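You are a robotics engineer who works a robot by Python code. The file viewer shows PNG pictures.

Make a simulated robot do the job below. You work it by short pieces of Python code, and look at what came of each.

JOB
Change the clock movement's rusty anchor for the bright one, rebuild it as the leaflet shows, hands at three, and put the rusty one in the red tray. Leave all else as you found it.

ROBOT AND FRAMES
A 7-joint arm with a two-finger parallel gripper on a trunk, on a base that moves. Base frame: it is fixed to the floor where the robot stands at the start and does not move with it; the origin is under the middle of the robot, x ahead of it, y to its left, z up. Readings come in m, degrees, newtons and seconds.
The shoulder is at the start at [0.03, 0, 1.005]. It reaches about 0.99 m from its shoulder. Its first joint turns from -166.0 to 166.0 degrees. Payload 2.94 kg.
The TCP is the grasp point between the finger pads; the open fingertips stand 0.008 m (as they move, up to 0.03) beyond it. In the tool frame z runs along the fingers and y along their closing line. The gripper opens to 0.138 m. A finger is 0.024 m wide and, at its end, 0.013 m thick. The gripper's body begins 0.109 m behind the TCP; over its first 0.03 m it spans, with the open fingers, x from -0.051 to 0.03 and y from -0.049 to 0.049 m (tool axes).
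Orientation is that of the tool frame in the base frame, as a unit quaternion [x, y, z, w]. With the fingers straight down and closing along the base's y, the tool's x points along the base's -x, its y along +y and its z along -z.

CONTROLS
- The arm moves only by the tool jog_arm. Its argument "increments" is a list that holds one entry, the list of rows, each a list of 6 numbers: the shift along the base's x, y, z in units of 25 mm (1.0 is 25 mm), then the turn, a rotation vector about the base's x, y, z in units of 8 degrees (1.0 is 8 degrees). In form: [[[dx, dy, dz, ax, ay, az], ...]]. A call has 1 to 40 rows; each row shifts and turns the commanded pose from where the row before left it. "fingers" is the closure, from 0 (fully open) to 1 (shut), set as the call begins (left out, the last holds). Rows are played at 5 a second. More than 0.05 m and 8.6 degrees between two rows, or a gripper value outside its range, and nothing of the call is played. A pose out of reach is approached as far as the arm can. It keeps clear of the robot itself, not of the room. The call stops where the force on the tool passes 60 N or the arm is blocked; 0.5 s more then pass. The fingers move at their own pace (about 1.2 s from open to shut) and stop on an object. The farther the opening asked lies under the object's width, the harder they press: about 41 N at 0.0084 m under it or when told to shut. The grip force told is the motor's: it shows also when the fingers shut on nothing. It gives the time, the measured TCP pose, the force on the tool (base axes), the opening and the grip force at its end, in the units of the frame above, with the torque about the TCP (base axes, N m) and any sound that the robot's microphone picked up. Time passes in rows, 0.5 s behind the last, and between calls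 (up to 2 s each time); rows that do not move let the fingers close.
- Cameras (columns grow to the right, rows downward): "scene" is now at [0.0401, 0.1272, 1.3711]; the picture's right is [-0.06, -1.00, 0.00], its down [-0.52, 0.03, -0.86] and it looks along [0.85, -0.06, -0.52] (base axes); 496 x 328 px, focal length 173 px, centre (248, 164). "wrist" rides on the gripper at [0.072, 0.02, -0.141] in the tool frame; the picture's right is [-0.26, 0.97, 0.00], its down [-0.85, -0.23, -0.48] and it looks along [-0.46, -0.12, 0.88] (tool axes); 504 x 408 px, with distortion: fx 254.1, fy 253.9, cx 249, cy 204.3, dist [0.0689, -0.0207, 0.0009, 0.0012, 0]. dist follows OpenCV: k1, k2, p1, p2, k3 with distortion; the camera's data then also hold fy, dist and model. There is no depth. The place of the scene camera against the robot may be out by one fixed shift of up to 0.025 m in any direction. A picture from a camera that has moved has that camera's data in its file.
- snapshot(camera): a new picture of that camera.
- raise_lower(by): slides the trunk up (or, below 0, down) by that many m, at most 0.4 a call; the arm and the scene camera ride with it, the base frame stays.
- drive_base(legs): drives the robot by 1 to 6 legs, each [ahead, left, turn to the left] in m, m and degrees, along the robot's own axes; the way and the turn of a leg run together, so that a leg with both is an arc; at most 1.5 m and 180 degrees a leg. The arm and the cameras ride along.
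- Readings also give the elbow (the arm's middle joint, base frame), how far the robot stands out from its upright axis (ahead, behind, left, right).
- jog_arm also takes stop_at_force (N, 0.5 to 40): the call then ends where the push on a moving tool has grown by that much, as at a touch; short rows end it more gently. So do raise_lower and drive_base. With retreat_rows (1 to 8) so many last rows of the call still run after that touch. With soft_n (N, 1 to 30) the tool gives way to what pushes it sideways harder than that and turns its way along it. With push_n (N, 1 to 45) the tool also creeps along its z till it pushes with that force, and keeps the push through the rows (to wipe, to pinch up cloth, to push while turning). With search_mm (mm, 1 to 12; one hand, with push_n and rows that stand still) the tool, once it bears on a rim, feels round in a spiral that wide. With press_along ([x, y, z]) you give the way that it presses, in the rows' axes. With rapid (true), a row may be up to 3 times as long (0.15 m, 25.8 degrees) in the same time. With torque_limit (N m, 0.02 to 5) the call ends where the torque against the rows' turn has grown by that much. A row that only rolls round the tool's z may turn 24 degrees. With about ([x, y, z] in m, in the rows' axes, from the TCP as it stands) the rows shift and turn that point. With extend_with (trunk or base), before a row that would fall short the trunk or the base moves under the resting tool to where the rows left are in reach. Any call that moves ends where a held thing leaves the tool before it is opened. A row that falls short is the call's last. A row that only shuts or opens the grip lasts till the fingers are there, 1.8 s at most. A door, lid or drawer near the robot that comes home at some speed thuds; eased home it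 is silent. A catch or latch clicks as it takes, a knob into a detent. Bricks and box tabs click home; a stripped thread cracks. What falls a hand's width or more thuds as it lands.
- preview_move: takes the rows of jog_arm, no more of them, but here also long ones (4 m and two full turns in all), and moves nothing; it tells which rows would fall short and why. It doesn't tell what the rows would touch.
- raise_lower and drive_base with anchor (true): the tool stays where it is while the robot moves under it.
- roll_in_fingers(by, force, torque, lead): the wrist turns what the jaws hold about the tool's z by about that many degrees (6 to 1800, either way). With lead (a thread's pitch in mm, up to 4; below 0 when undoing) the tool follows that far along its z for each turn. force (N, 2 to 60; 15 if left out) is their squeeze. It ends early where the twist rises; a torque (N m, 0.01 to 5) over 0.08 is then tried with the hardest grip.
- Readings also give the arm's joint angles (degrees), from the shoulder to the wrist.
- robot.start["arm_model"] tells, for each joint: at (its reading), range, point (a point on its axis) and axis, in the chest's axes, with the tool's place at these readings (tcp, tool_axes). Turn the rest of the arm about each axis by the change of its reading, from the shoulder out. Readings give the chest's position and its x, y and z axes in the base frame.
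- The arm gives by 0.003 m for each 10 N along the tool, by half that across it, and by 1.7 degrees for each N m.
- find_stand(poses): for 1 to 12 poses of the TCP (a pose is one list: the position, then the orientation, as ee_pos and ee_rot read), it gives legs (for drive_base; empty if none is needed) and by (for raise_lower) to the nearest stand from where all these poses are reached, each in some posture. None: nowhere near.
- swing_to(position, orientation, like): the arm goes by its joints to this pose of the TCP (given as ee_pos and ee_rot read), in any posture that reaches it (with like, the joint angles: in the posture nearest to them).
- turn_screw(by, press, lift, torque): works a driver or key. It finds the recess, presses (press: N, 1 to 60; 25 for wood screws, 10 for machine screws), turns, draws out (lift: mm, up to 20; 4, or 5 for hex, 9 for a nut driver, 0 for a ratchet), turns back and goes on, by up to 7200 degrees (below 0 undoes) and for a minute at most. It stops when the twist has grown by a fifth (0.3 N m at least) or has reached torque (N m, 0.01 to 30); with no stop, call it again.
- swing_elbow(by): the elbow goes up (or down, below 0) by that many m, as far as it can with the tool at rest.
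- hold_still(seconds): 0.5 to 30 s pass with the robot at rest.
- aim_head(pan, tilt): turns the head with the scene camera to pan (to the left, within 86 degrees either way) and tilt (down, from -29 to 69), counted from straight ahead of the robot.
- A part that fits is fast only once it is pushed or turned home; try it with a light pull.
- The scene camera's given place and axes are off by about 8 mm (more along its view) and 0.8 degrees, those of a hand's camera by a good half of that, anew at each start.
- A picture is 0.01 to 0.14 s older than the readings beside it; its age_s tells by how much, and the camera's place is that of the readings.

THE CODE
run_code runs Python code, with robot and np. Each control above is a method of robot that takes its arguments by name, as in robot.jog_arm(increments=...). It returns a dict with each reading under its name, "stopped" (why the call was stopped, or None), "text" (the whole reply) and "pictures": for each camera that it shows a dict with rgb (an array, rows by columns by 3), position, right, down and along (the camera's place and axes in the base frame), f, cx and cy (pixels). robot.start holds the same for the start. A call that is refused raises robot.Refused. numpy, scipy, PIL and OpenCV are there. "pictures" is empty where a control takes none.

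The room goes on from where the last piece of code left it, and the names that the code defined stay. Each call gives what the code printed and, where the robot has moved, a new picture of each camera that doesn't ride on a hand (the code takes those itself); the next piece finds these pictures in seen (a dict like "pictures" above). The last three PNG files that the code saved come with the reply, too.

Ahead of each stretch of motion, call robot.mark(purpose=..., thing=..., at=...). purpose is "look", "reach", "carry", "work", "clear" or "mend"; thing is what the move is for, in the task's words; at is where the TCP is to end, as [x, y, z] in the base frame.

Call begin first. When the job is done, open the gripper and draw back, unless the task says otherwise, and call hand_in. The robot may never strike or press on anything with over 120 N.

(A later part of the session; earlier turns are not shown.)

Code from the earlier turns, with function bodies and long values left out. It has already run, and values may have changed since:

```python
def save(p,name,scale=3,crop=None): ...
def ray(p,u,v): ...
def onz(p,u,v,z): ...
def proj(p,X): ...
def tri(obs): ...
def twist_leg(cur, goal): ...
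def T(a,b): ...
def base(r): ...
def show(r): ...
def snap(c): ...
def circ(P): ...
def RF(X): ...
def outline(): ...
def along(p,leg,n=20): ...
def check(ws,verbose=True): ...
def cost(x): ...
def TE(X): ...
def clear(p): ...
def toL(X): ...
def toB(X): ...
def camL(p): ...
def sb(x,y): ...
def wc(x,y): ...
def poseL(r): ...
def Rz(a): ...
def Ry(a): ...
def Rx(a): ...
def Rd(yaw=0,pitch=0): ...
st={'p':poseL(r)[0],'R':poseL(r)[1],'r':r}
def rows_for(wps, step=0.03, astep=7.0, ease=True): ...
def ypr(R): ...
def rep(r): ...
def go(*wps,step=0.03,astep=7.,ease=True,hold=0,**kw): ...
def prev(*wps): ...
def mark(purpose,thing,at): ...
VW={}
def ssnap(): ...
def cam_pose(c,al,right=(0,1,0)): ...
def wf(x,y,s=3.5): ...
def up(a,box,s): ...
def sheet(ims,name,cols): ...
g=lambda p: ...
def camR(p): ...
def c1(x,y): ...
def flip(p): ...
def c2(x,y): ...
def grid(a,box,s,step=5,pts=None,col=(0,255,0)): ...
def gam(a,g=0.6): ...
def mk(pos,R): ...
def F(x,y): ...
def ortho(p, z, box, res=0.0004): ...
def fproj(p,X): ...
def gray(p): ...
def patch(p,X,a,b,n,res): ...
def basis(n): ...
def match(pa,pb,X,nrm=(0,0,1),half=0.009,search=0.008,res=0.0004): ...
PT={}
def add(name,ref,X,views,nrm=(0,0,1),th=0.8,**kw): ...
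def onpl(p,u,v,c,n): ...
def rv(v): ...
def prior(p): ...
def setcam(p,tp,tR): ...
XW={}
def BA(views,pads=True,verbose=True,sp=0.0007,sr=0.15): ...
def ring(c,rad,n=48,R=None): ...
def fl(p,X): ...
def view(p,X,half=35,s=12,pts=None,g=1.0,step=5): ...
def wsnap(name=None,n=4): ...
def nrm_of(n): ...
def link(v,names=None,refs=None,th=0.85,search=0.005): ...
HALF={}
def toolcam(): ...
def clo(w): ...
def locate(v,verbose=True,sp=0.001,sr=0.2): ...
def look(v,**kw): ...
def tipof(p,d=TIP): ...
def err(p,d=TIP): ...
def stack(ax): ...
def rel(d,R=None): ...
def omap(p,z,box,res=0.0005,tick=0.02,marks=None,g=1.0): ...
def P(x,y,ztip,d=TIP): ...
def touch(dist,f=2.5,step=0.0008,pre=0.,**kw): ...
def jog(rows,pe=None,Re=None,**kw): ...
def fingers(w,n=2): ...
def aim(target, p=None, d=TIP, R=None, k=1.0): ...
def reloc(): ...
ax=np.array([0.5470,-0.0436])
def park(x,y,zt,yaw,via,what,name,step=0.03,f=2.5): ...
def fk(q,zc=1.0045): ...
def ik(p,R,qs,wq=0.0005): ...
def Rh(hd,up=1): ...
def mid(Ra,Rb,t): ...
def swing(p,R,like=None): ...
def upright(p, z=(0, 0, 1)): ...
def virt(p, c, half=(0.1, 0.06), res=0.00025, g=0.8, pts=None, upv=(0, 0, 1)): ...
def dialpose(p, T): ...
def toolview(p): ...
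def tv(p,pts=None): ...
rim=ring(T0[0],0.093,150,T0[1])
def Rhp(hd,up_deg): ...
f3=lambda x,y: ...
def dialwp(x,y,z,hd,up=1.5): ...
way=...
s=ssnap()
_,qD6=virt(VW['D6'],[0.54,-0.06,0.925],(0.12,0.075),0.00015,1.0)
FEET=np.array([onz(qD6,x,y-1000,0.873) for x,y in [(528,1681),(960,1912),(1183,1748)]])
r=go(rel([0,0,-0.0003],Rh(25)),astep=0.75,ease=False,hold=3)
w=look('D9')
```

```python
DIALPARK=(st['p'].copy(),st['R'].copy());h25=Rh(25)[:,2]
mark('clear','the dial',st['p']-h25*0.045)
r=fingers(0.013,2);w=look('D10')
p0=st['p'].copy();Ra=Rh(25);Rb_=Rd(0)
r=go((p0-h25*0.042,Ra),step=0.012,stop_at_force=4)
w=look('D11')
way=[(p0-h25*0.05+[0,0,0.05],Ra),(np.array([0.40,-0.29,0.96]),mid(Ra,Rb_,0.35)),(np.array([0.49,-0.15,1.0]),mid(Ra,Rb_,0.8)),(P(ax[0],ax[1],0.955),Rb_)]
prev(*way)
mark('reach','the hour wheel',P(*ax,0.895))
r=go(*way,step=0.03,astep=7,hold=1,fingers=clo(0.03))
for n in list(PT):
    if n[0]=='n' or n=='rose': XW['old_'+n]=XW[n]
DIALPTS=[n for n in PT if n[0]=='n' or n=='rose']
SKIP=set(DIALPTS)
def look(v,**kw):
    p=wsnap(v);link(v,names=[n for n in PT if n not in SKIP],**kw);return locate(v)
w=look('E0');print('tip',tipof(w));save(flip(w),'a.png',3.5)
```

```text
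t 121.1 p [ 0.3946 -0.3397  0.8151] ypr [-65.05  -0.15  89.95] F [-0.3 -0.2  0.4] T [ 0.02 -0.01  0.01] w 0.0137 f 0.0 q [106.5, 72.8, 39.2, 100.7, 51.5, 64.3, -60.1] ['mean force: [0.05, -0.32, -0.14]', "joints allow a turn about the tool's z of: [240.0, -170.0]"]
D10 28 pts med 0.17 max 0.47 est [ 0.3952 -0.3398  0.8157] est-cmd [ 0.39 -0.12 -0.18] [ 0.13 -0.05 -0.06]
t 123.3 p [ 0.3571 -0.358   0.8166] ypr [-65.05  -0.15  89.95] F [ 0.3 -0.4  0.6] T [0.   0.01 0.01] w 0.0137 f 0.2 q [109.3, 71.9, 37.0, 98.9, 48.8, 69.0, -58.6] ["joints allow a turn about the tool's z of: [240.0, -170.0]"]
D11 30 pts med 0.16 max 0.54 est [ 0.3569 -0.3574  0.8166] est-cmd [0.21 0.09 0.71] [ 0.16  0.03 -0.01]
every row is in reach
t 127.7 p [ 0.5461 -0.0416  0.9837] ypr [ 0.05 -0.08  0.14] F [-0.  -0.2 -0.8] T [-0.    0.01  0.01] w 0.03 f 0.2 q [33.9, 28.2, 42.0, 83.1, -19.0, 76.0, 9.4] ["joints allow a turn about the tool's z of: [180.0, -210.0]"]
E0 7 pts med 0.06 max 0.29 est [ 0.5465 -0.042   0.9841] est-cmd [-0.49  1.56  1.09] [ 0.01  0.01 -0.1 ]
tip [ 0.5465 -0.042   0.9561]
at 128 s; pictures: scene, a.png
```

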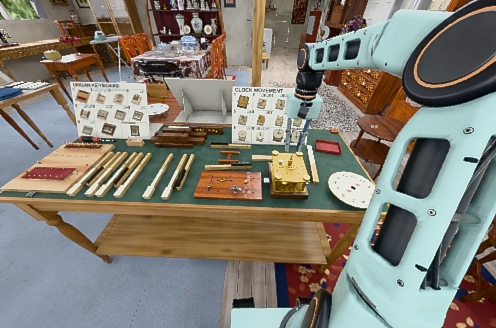

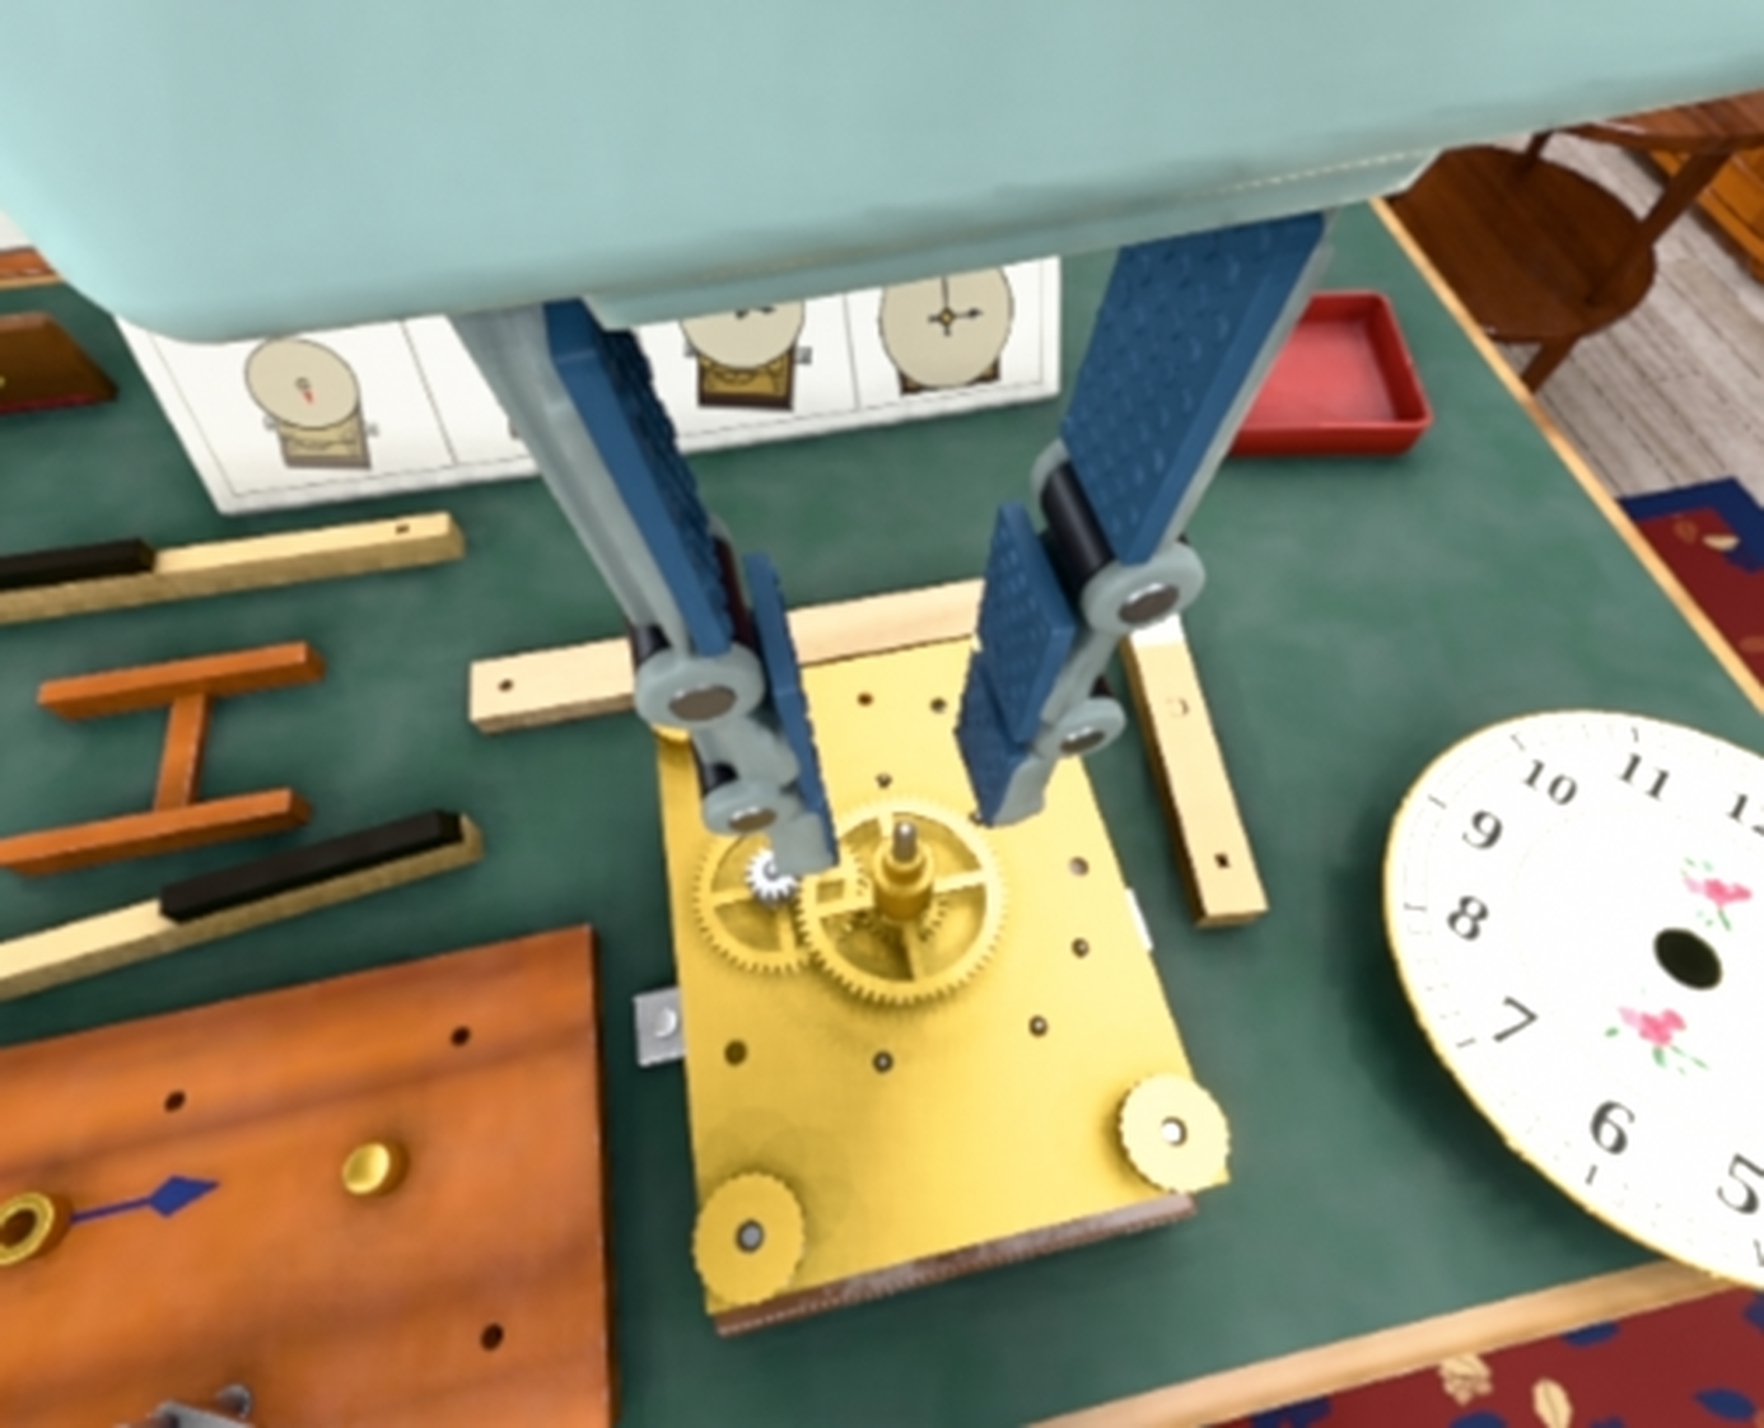

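```python
def lm(name,v,x,y,z,views=(),half=0.005,th=0.75,s=3.5):
    p=VW[v];X=onz(p,*wf(x,y,s),z);HALF[name]=half;d={v:fproj(p,X)[0]}
    for u in views:
        uv,c=match(p,VW[u],X,half=half,search=0.006)
        if uv is not None and c>th: d[u]=uv
    PT[name]=d;XW[name]=X
    if len(d)>1:
        X2,e=tri([(VW[u],*uv) for u,uv in d.items()]);XW[name]=X2;print(name,list(d),X2,max(e))
    else: print(name,'single',X)
lm('keyC','E0',1177,707,0.795,['C1','C11','D0'],0.006)
lm('keysq','E0',1221,860,0.795,['C11','D0'])
lm('bkey','E0',402,529,0.795,['C1','C3','C11','L1'])
lm('rail2','C11',1400,1133,0.794,['C1','D0'])
lm('clip','E0',665,1022,0.784,['B1'],0.006,0.6)
for n,(x,y) in dict(fL=(735,1052),fR=(1079,866),fF=(938,705),pB=(882,1062),pC=(1039,1025),pF=(1080,947),pE=(883,779),pA=(864,698)).items(): lm(n,'E0',x,y,0.873,['D6'],0.004,0.6)
r=go((aim([*ax,0.897],k=0.7),Rd()),step=0.015,hold=1,fingers=clo(0.026))
w=look('E1');print('tip',tipof(w))
sheet([view(VW[n],[*ax,0.9],45,9,[ring([*ax,0.9095],0.0088,24),ring([*ax,0.9195],0.006,16),ring([*ax,0.885],0.03,60)]) for n in ('E0','E1')],'a.png',2)
```

```text
keyC ['E0', 'C1', 'C11', 'D0'] [ 0.6206 -0.185   0.7997] 0.0002
keysq ['E0', 'D0'] [ 0.554  -0.1741  0.7994] 0.0
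bkey ['E0', 'C1', 'C3', 'C11', 'L1'] [0.7993 0.1263 0.7986] 0.0001
rail2 ['C11', 'C1', 'D0'] [ 0.6931 -0.1366  0.7953] 0.0001
clip single [0.5523 0.0433 0.784 ]
fL ['E0', 'D6'] [0.5201 0.0096 0.8736] 0.0
fR ['E0', 'D6'] [ 0.5448 -0.098   0.8739] 0.0003
fF ['E0', 'D6'] [ 0.6083 -0.0728  0.8738] 0.0001
pB ['E0', 'D6'] [ 0.5076 -0.0278  0.8734] 0.0001
pC ['E0', 'D6'] [ 0.5059 -0.0717  0.8734] 0.0002
pF ['E0', 'D6'] [ 0.5229 -0.0902  0.8729] 0.0002
pE ['E0', 'D6'] [ 0.5863 -0.0484  0.8742] 0.0008
pA ['E0', 'D6'] [ 0.6169 -0.05    0.8743] 0.0001
t 129.2 p [ 0.5463 -0.0458  0.925 ] ypr [-0.09  0.03  0.11] F [ 0.1  0.3 -0.7] T [-0.01 -0.    0.02] w 0.026 f 0.9 q [33.2, 30.8, 39.9, 89.0, -20.8, 67.8, 10.7] ["joints allow a turn about the tool's z of: [180.0, -210.0]"]
E1 14 pts med 0.10 max 0.52 est [ 0.5472 -0.0443  0.9253] est-cmd [-0.11  0.38  1.11] [ 0.02 -0.04 -0.07]
tip [ 0.5473 -0.0443  0.8973]
at 129 s; pictures: scene, a.png
```

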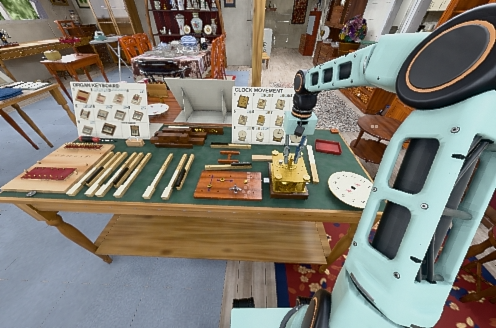

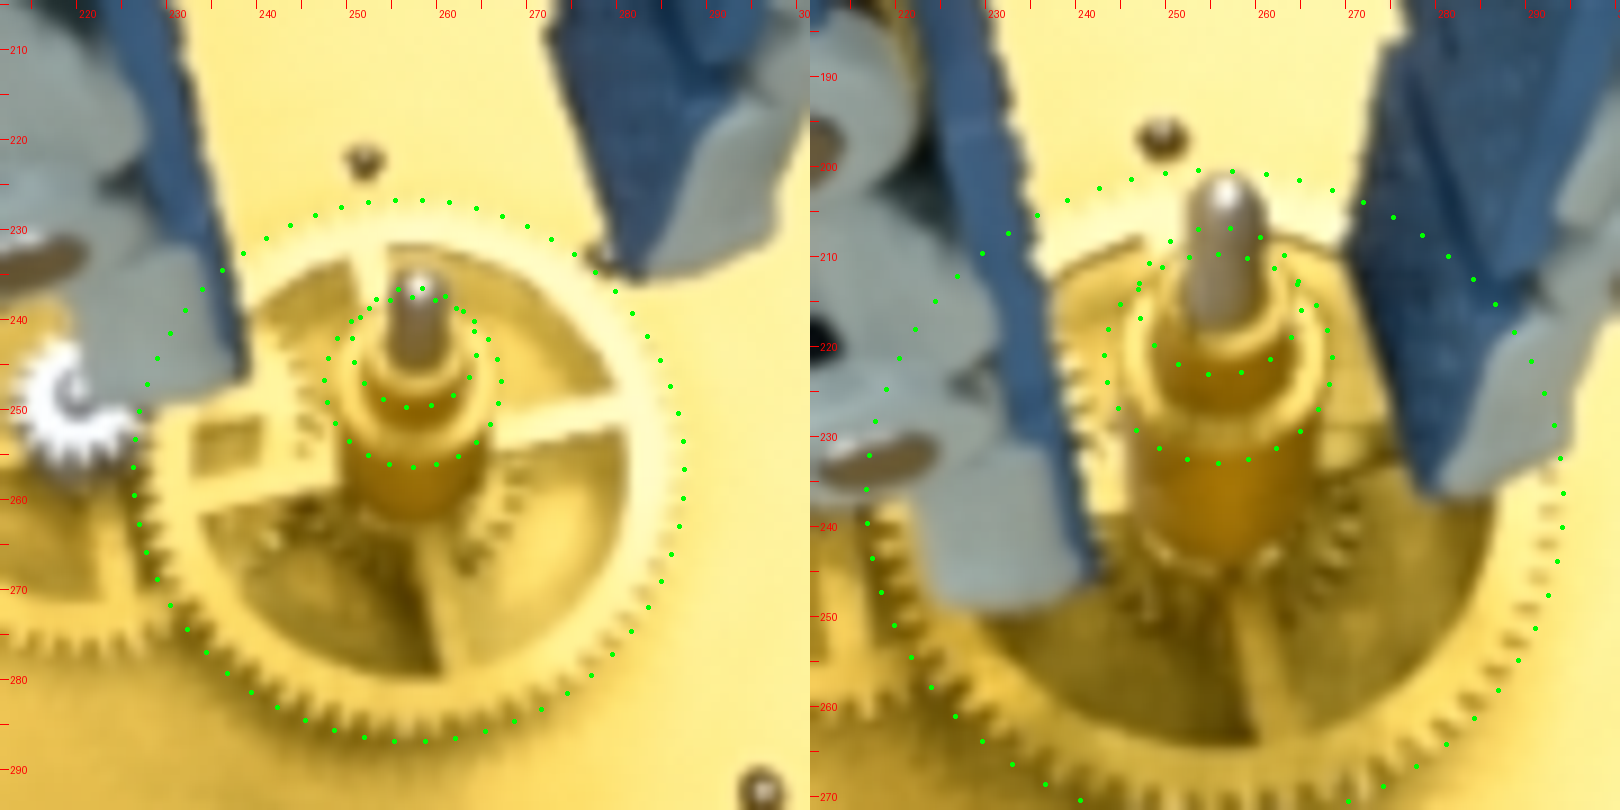

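```python
ax=np.array([0.5471,-0.0438])
d=np.array([*ax,0.897])-tipof(w)
r=go(rel(d),hold=1,fingers=clo(0.0115))
w=look('E2');print('tip',tipof(w))
mark('work','lift the hour wheel off',st['p']+[0,0,0.06])
r=go(rel([0,0,0.006]),step=0.002,ease=False,stop_at_force=10)
if not r['stopped']:
    r=go(rel([0,0,0.058]),step=0.005,ease=False,stop_at_force=6,hold=2)
w=look('E3');print('tip',tipof(w))
sheet([view(VW[n],[*ax,0.9],55,7) for n in ('E2','E3')],'a.png',2)
```

```text
t 129.9 p [ 0.5464 -0.0427  0.9248] ypr [-0.09 -0.    0.  ] F [ 0.1 -0.  -0.1] T [ 0.02 -0.01 -0.03] w 0.0173 f 19.6 q [33.1, 30.8, 39.9, 89.0, -20.8, 67.8, 10.8] ["joints allow a turn about the tool's z of: [180.0, -210.0]"]
E2 13 pts med 0.14 max 0.61 est [ 0.5472 -0.0433  0.9254] est-cmd [0.03 0.93 1.5 ] [-0.02 -0.04 -0.07]
tip [ 0.5472 -0.0433  0.8974]
t 130.8 p [ 0.5463 -0.0444  0.9303] ypr [-0.09 -0.    0.  ] F [ 0.9 -1.   0.2] T [-0.    0.01  0.02] w 0.0173 f 19.7 q [33.2, 30.4, 40.0, 88.6, -20.4, 68.5, 10.6] ["joints allow a turn about the tool's z of: [180.0, -210.0]"]
t 133.8 p [ 0.5463 -0.0436  0.9893] ypr [-0.09 -0.    0.  ] F [ 0.6  0.5 -1.4] T [-0.01 -0.03  0.02] w 0.0173 f 19.9 q [34.1, 28.1, 42.3, 82.4, -19.0, 76.7, 9.2] ['mean force: [-0.25, -0.36, -0.02]', "joints allow a turn about the tool's z of: [180.0, -210.0]"]
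E3 16 pts med 0.11 max 0.47 est [ 0.5469 -0.0434  0.9892] est-cmd [-0.34  0.8   1.33] [ 0.02 -0.03 -0.08]
tip [ 0.5469 -0.0434  0.9612]
at 134 s; pictures: scene, a.png
```

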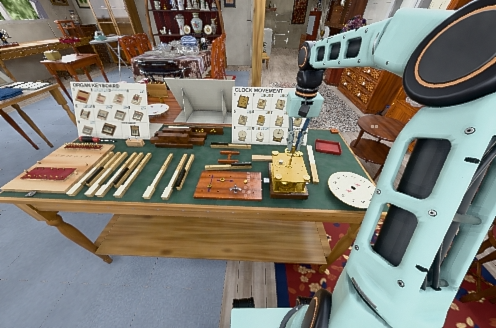

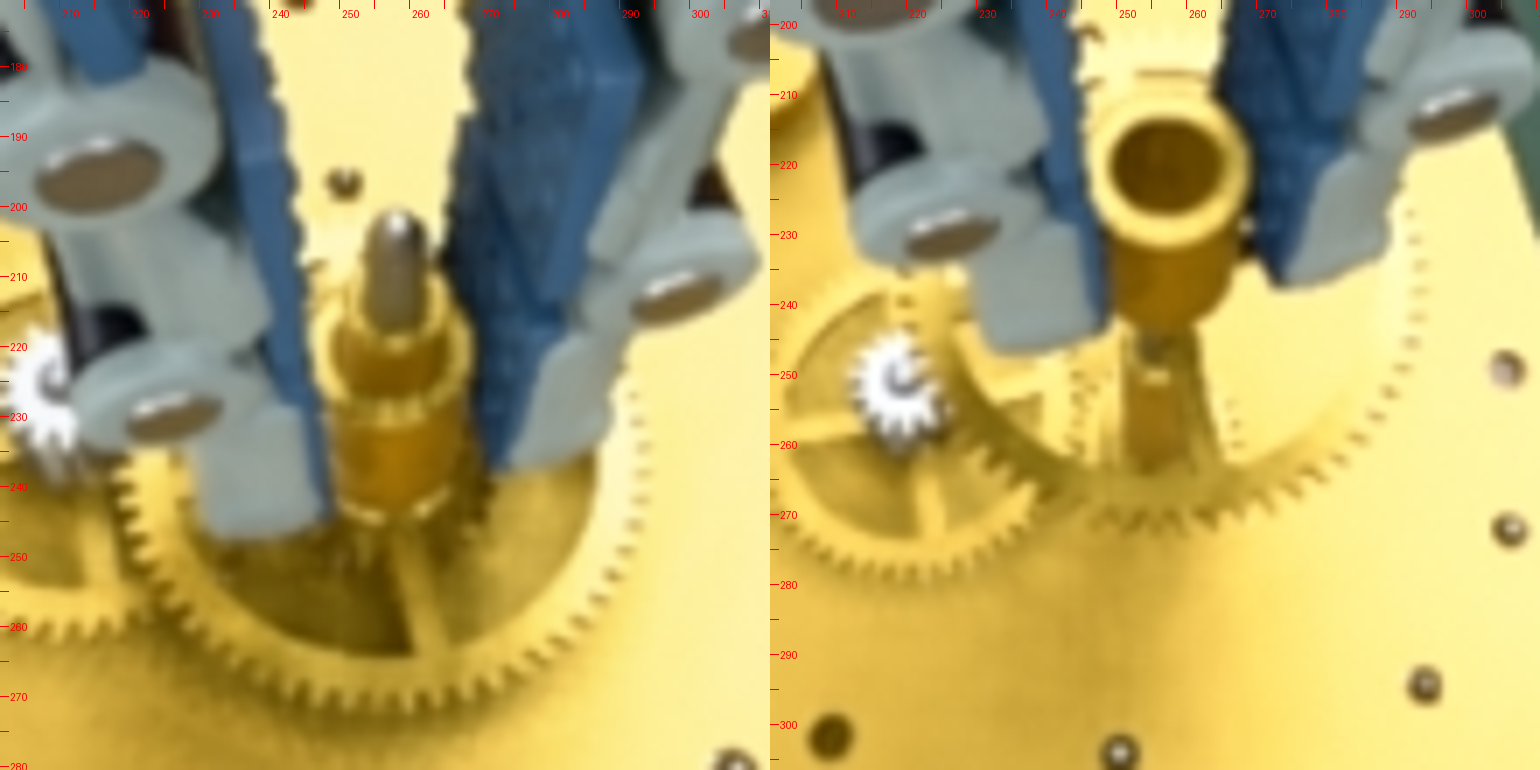

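```python
def park(x,y,zt,yaw,via,what,name,step=0.03,f=2.5,marg=0.0055,slow=0.003):
    mark('carry',what,P(x,y,zt))
    r=go(*via,(P(x,y,zt+0.04),Rd(yaw)),(P(x,y,zt+marg),Rd(yaw)),step=step,hold=1)
    w=look(name+'a');dz=tipof(w)[2]-zt;print('above by',dz)
    r=touch(dz+0.006,f=f,pre=max(0,dz-slow))
    w=look(name+'b');print('tip',tipof(w));return w
w=park(0.635,-0.365,0.795,0,[(P(0.56,-0.10,0.962),Rd()),(P(0.63,-0.33,0.90),Rd())],'the hour wheel to the mat','HWp',marg=0.008,slow=0.005)
save(flip(w),'a.png',3.5)
```

```text
t 137.1 p [ 0.6307 -0.3439  0.9007] ypr [-0.09 -0.    0.  ] F [ 0.4  0.3 -0.5] T [ 0.   -0.04  0.  ] w 0.0173 f 20.0 q [33.9, 70.4, 34.3, 14.6, -32.3, 97.4, -25.6] ['out of reach, approached as far as the arm can: row 13 (row 13: the arm is stretched; short by 0.019 m and 0.0 degrees)', "joints allow a turn about the tool's z of: [200.0, -150.0]"]
HWpa 0 pts med 0.00 max 0.00 est [ 0.6333 -0.3566  0.8589] est-cmd [-1.7   8.44 27.88] [ 0.    0.   -0.03]
above by 0.03588000000000002
t 141.7 p [ 0.6313 -0.3443  0.8589] ypr [-0.09 -0.    0.  ] F [ 1.   0.7 -1.1] T [0.02 0.01 0.02] w 0.0173 f 20.1 q [38.0, 67.6, 34.2, 29.3, -31.3, 87.7, -21.9] ["joints allow a turn about the tool's z of: [200.0, -150.0]"]
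HWpb 0 pts med 0.00 max 0.00 est [ 0.6335 -0.3567  0.817 ] est-cmd [-1.48  8.27 27.91] [ 0.    0.   -0.03]
tip [ 0.6335 -0.3567  0.789 ]
at 142 s; pictures: scene, a.png
```

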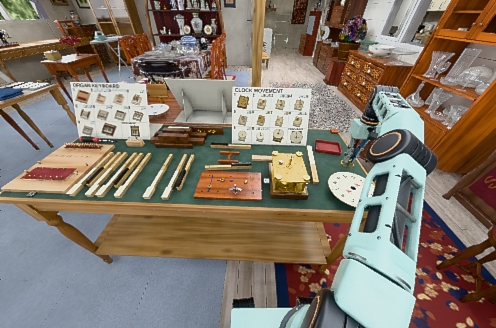

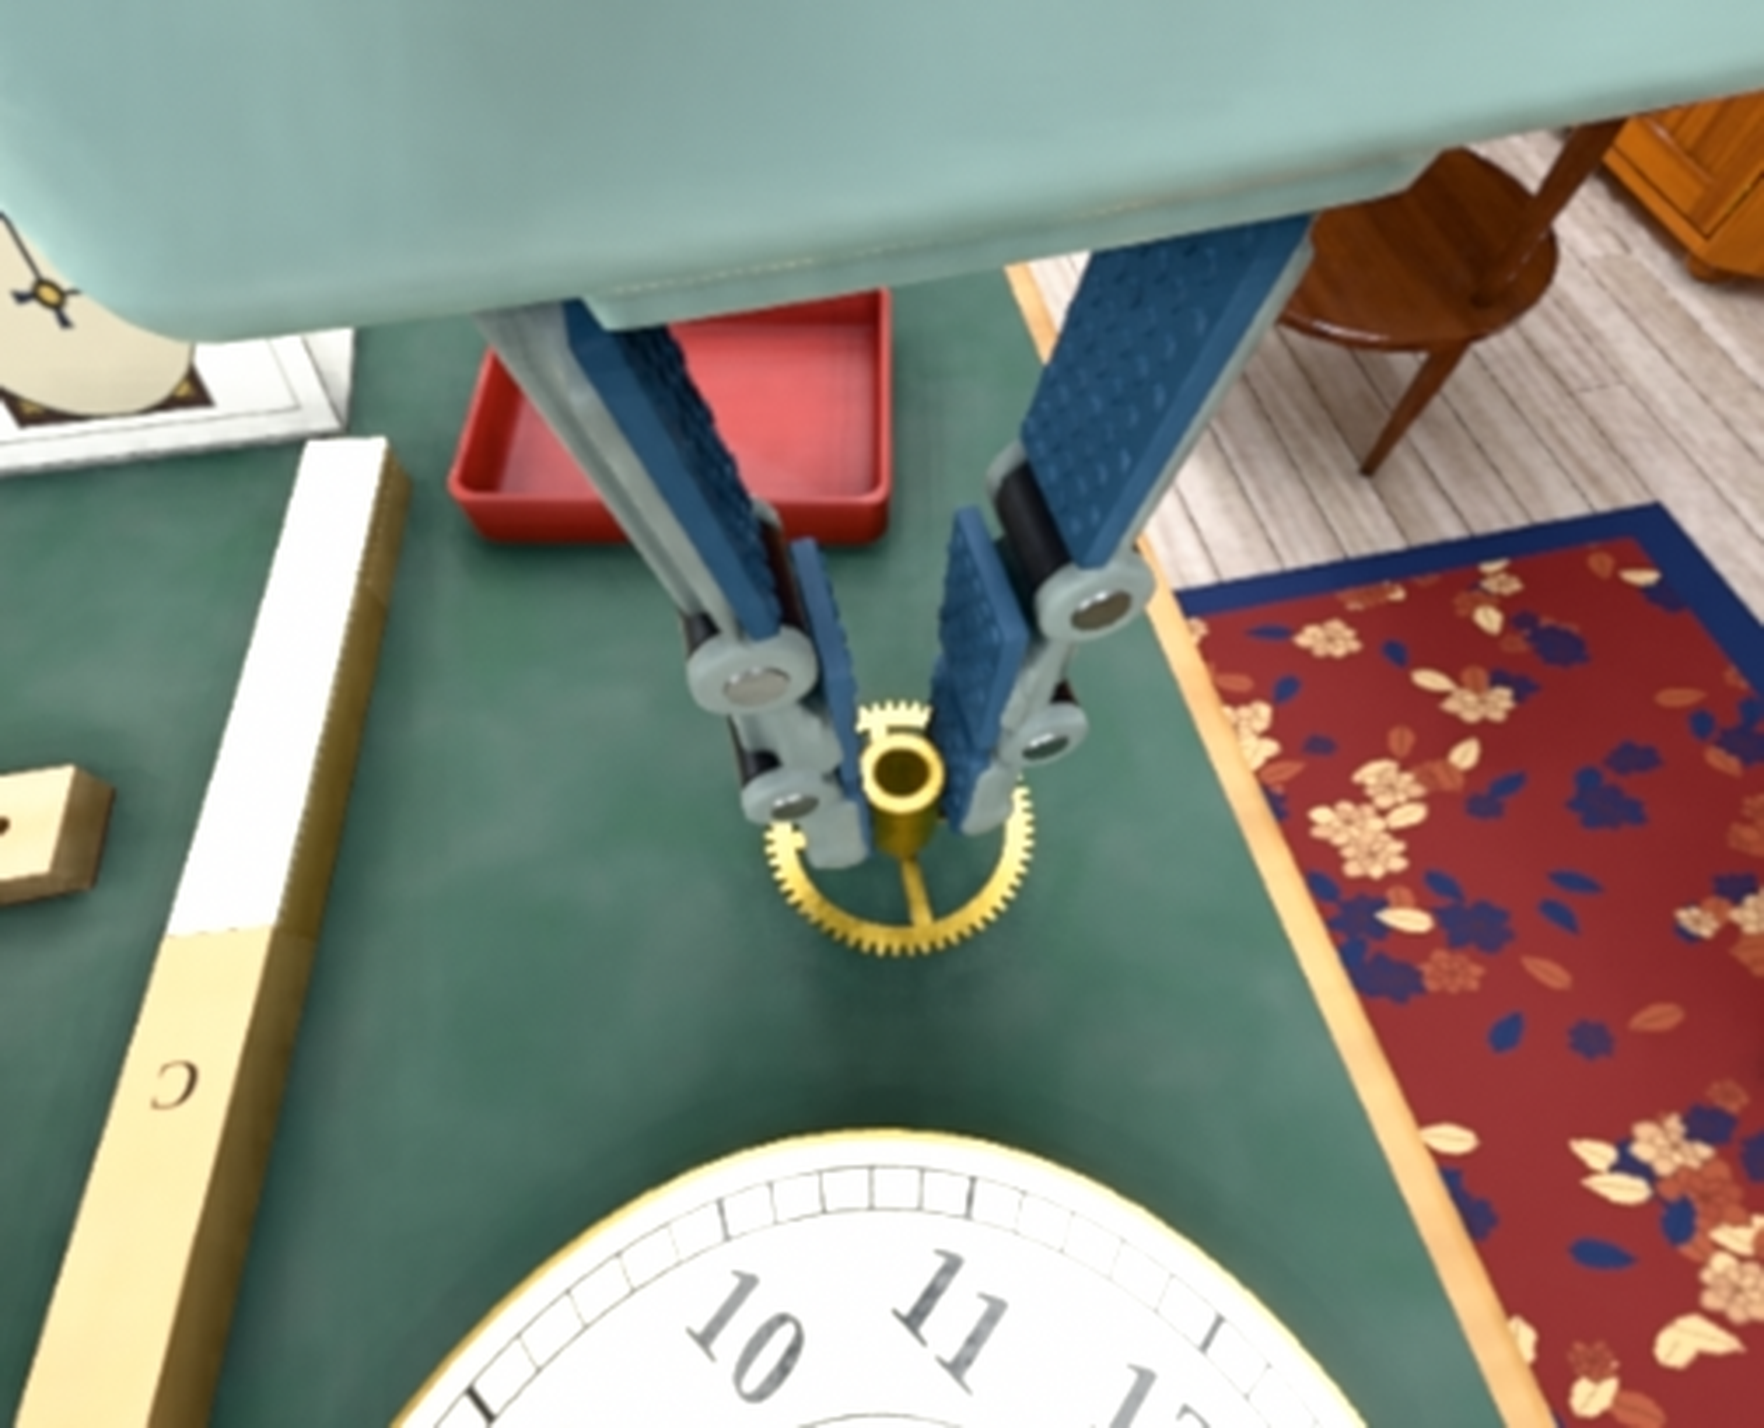

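```python
_jog=jog
def jog(rows,pe=None,Re=None,**kw):
    r=_jog(rows,pe,Re,**kw)
    if 'out of reach' in r['text']:
        st['p'],st['R']=poseL(r); raise RuntimeError('fell short')
    return r
st['p']=np.array([0.6311,-0.3441,0.8588]);st['R']=Rd()
for v in ('HWpa','HWpb'): VW.pop(v)
mark('carry','the hour wheel to the mat',P(0.631,-0.344,0.795))
r=go((P(0.631,-0.344,0.803),Rd()),step=0.012,hold=1)
w=look('HWpa');dz=tipof(w)[2]-0.795;print(dz)
r=touch(dz+0.006,f=2.5,pre=max(0,dz-0.005))
w=look('HWpb');print('tip',tipof(w))
```

```text
t 142.8 p [ 0.6312 -0.3446  0.8294] ypr [ 0.05 -0.    0.  ] F [-0.2 -0.7  0.4] T [ 0.05 -0.02 -0.01] w 0.0173 f 20.0 q [38.9, 68.1, 33.7, 33.3, -31.2, 83.6, -21.0] ["joints allow a turn about the tool's z of: [200.0, -150.0]"]
HWpa 1 pts med 0.02 max 0.02 est [ 0.6306 -0.3428  0.8313] est-cmd [-0.42  1.18  0.29] [0.13 0.02 0.06]
0.008292481916788996
t 145.4 p [ 0.6309 -0.3446  0.8232] ypr [-0.09  0.11 -0.03] F [-0.1 -0.6  0.2] T [-0.03  0.01 -0.01] w 0.0173 f 20.0 q [39.1, 68.3, 33.5, 34.3, -31.1, 82.5, -20.7] ["joints allow a turn about the tool's z of: [200.0, -150.0]", "stopped in row 11: the force on the tool changed by as much as was asked; the commanded pose now lies on the row's line, as far along as the tool got"]
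HWpb 0 pts med 0.00 max 0.00 est [ 0.631  -0.3442  0.8232] est-cmd [-0.02 -0.23  0.  ] [-0.01 -0.03 -0.03]
tip [ 0.631  -0.3442  0.7952]
at 145 s; pictures: scene
```

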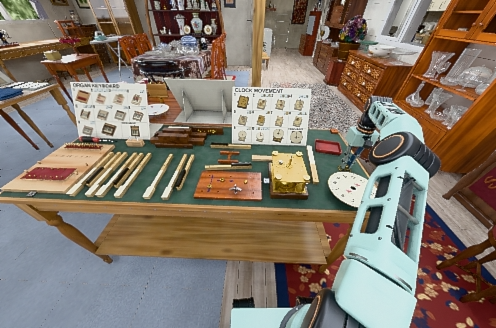

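```python
mark('clear','the hour wheel',P(0.631,-0.344,0.83))
r=fingers(0.027,1);w=look('HWpc')
mark('reach','the cannon pinion',P(*ax,0.90))
r=go((P(0.631,-0.344,0.825),Rd()),(P(0.615,-0.29,0.89),Rd()),(P(0.56,-0.10,0.955),Rd()),(P(*ax,0.95),Rd()),step=0.035,hold=1)
w=look('F0');print('tip',tipof(w))
r=go((aim([*ax,0.902],k=0.7),Rd()),step=0.015,hold=1,fingers=clo(0.021))
w=look('F1');print('tip',tipof(w))
sheet([view(VW[n],[*ax,0.9],45,9,[ring([*ax,0.9195],0.006,16),ring([*ax,0.879],0.014,30)]) for n in ('F0','F1')],'a.png',2)
```

```text
t 146.1 p [ 0.6309 -0.3446  0.8232] ypr [-0.09  0.11 -0.03] F [0.  0.1 0.2] T [ 0.02  0.04 -0.01] w 0.0272 f 0.0 q [39.1, 68.3, 33.5, 34.3, -31.1, 82.4, -20.7] ['mean force: [-0.16, 0.11, 0.14]', "joints allow a turn about the tool's z of: [200.0, -150.0]"]
HWpc 0 pts med 0.00 max 0.00 est [ 0.631  -0.3442  0.8232] est-cmd [-0.02 -0.23  0.  ] [-0.01 -0.03 -0.03]
t 149.2 p [ 0.5457 -0.0437  0.9766] ypr [-0.09  0.11 -0.03] F [-0.1  0.9 -0.4] T [ 0.03 -0.01 -0.01] w 0.0272 f 0.1 q [34.8, 28.8, 43.1, 84.2, -20.0, 74.9, 10.1] ["joints allow a turn about the tool's z of: [180.0, -210.0]"]
F0 19 pts med 0.11 max 0.48 est [ 0.5461 -0.0435  0.978 ] est-cmd [-1.04  0.3  -0.03] [-0.11 -0.09 -0.1 ]
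tip [ 0.5461 -0.0436  0.95  ]
t 150.7 p [ 0.547  -0.0431  0.9289] ypr [ 0.02 -0.03 -0.11] F [ 0.3 -0.6 -1. ] T [0.   0.   0.01] w 0.0211 f 0.1 q [33.9, 31.1, 41.3, 88.7, -21.6, 68.3, 11.4] ["joints allow a turn about the tool's z of: [180.0, -210.0]"]
F1 14 pts med 0.13 max 0.55 est [ 0.5474 -0.0433  0.9298] est-cmd [-0.41  0.65 -0.21] [-0.13 -0.04 -0.08]
tip [ 0.5474 -0.0434  0.9018]
at 151 s; pictures: scene, a.png
```

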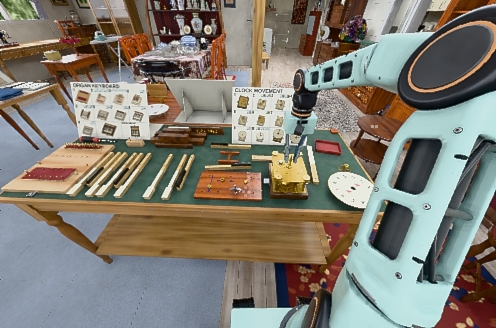

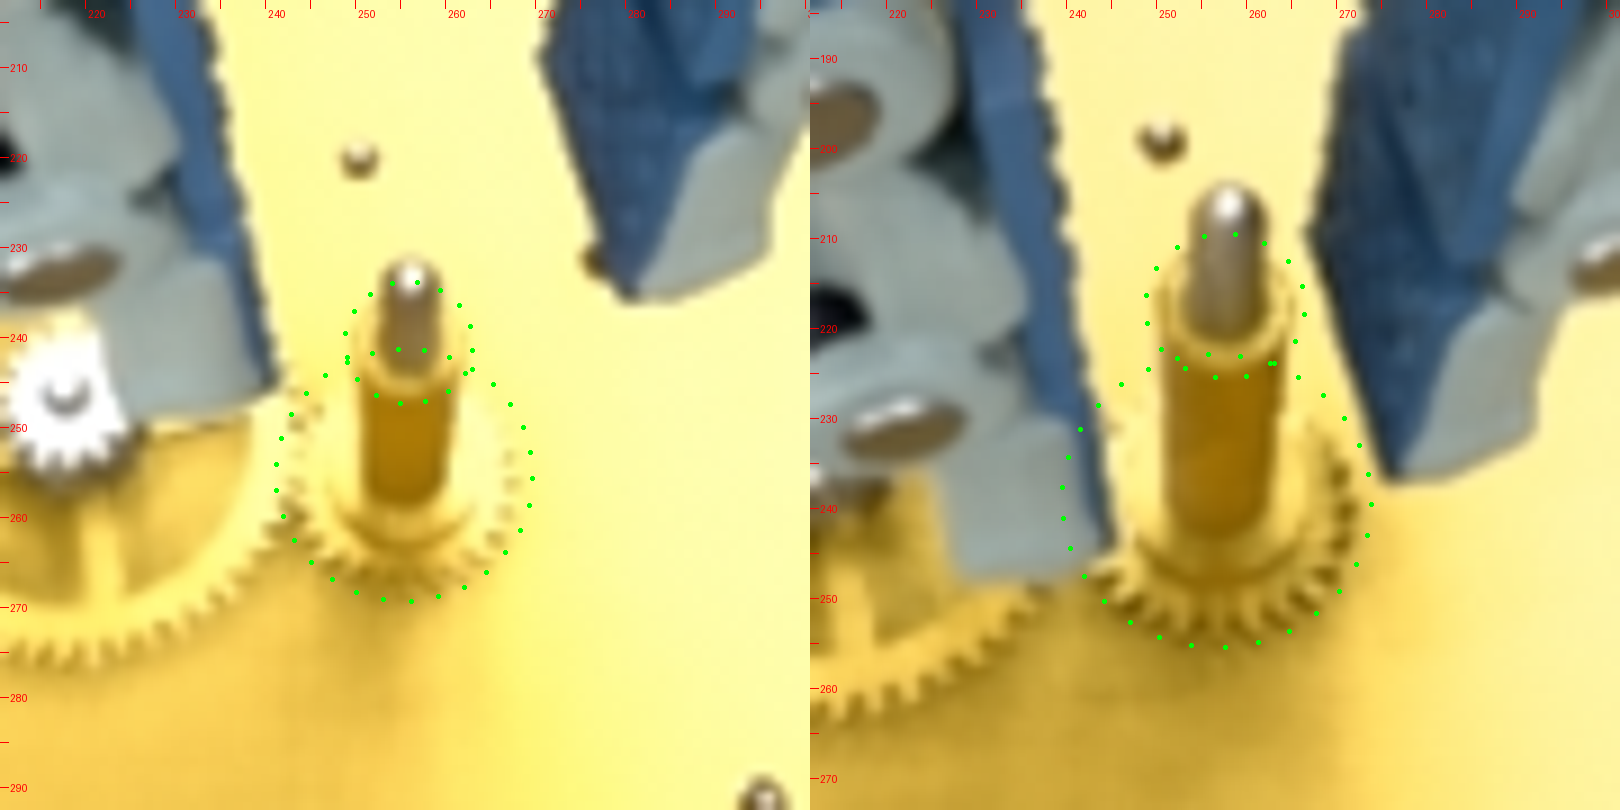

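```python
d=np.array([*ax,0.902])-tipof(w)
r=go(rel(d),hold=1,fingers=clo(0.0055))
w=look('F2');print('tip',tipof(w))
mark('work','draw the cannon pinion off',st['p']+[0,0,0.07])
r=go(rel([0,0,0.006]),step=0.002,ease=False,stop_at_force=10)
assert not r['stopped']
r=go(rel([0,0,0.064]),step=0.005,ease=False,stop_at_force=6,hold=1)
assert not r['stopped']
w=look('F3');print('tip',tipof(w))
sheet([view(VW[n],[*ax,0.9],55,7) for n in ('F2','F3')],'a.png',2)
```

```text
t 151.7 p [ 0.5462 -0.0445  0.9301] ypr [-0.09  0.11 -0.03] F [ 0.9 -0.4  0.5] T [ 0.03 -0.06  0.04] w 0.0105 f 23.2 q [34.2, 30.9, 41.3, 89.0, -21.5, 68.1, 11.2] ["joints allow a turn about the tool's z of: [180.0, -210.0]"]
F2 11 pts med 0.11 max 0.34 est [ 0.5468 -0.0445  0.93  ] est-cmd [-0.74 -0.08 -0.26] [-0.08 -0.14 -0.09]
tip [ 0.5468 -0.0445  0.902 ]
t 152.6 p [ 0.5475 -0.0449  0.9356] ypr [-0.09  0.11 -0.03] F [0.3 0.6 0. ] T [ 0.03 -0.04 -0.02] w 0.0105 f 23.4 q [34.2, 30.6, 41.4, 88.3, -21.1, 69.1, 11.0] ["joints allow a turn about the tool's z of: [180.0, -210.0]"]
t 155.9 p [ 0.5455 -0.0443  0.9992] ypr [0.05 0.03 0.11] F [ 0.5 -0.4 -0.4] T [-0.01  0.    0.  ] w 0.0105 f 24.0 q [33.8, 27.7, 41.9, 81.3, -18.5, 78.0, 8.8] ["joints allow a turn about the tool's z of: [180.0, -210.0]"]
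F3 17 pts med 0.09 max 0.55 est [ 0.5469 -0.044   1.0004] est-cmd [-0.63  0.4   0.19] [-0.08 -0.04 -0.07]
tip [ 0.5469 -0.044   0.9724]
at 156 s; pictures: scene, a.png
```

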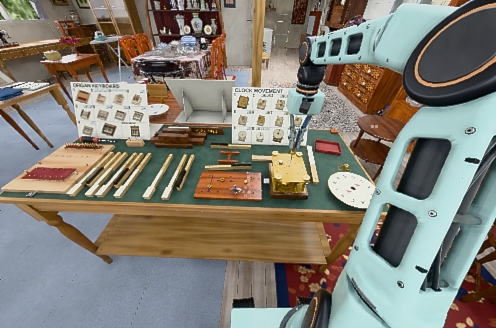

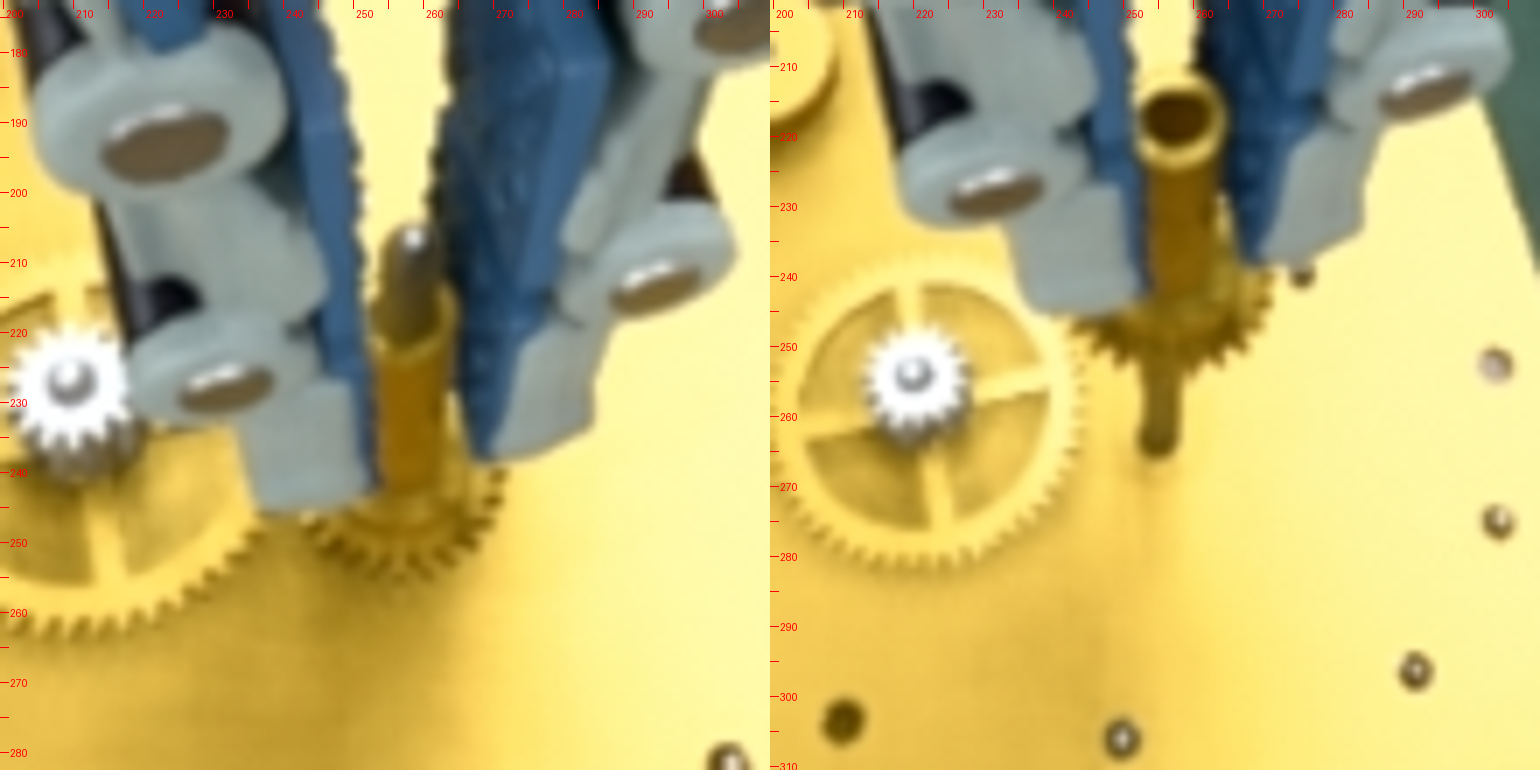

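```python
prev((P(0.56,-0.09,0.972),Rd()),(P(0.63,-0.235,0.905),Rd()),(P(0.655,-0.265,0.845),Rd()),(P(0.655,-0.265,0.81),Rd()))
w=park(0.655,-0.265,0.8065,0,[(P(0.56,-0.09,0.972),Rd()),(P(0.63,-0.235,0.905),Rd())],'the cannon pinion to the mat','CPp',marg=0.007,slow=0.004)
mark('clear','the cannon pinion',P(0.655,-0.265,0.84))
r=fingers(0.024,1);w=look('CPpc')
save(flip(w),'a.png',3)
omap(VW['F3'],0.8865,(0.445,0.65,-0.125,0.04),0.00015,0.01).save('b.png')
```

```text
every row is in reach
t 159.0 p [ 0.6563 -0.2647  0.84  ] ypr [-0.09 -0.03 -0.11] F [-0.5 -0.4 -0.5] T [ 0.   -0.01  0.02] w 0.0105 f 23.3 q [34.6, 63.6, 34.4, 41.8, -30.9, 80.7, -12.0] ["joints allow a turn about the tool's z of: [200.0, -170.0]"]
CPpa 2 pts med 0.05 max 0.06 est [ 0.6545 -0.2637  0.8412] est-cmd [-0.49  1.26 -0.27] [ 0.01  0.05 -0.17]
above by 0.0067304254395510466
t 161.0 p [ 0.6538 -0.2645  0.8357] ypr [-0.09 -0.    0.  ] F [0.4 0.6 1. ] T [-0.04  0.    0.  ] w 0.0105 f 23.1 q [34.6, 63.7, 34.2, 42.4, -30.8, 80.0, -11.9] ["joints allow a turn about the tool's z of: [200.0, -170.0]", "stopped in row 8: the force on the tool changed by as much as was asked; the commanded pose now lies on the row's line, as far along as the tool got"]
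CPpb 2 pts med 0.04 max 0.05 est [ 0.6543 -0.2636  0.8361] est-cmd [-0.7   1.39  0.35] [ 0.03  0.03 -0.18]
tip [ 0.6543 -0.2636  0.8081]
t 161.6 p [ 0.6538 -0.2645  0.8356] ypr [-0.09 -0.    0.  ] F [-0.4  0.2  0.3] T [ 0.   -0.01 -0.02] w 0.0243 f 0.2 q [34.7, 63.7, 34.2, 42.4, -30.8, 80.0, -11.9] ['mean force: [-0.15, -0.25, 0.05]', "joints allow a turn about the tool's z of: [200.0, -170.0]"]
CPpc 2 pts med 0.04 max 0.05 est [ 0.6542 -0.2636  0.836 ] est-cmd [-0.79  1.39  0.31] [ 0.03  0.03 -0.19]
at 162 s; pictures: scene, a.png, b.png
```

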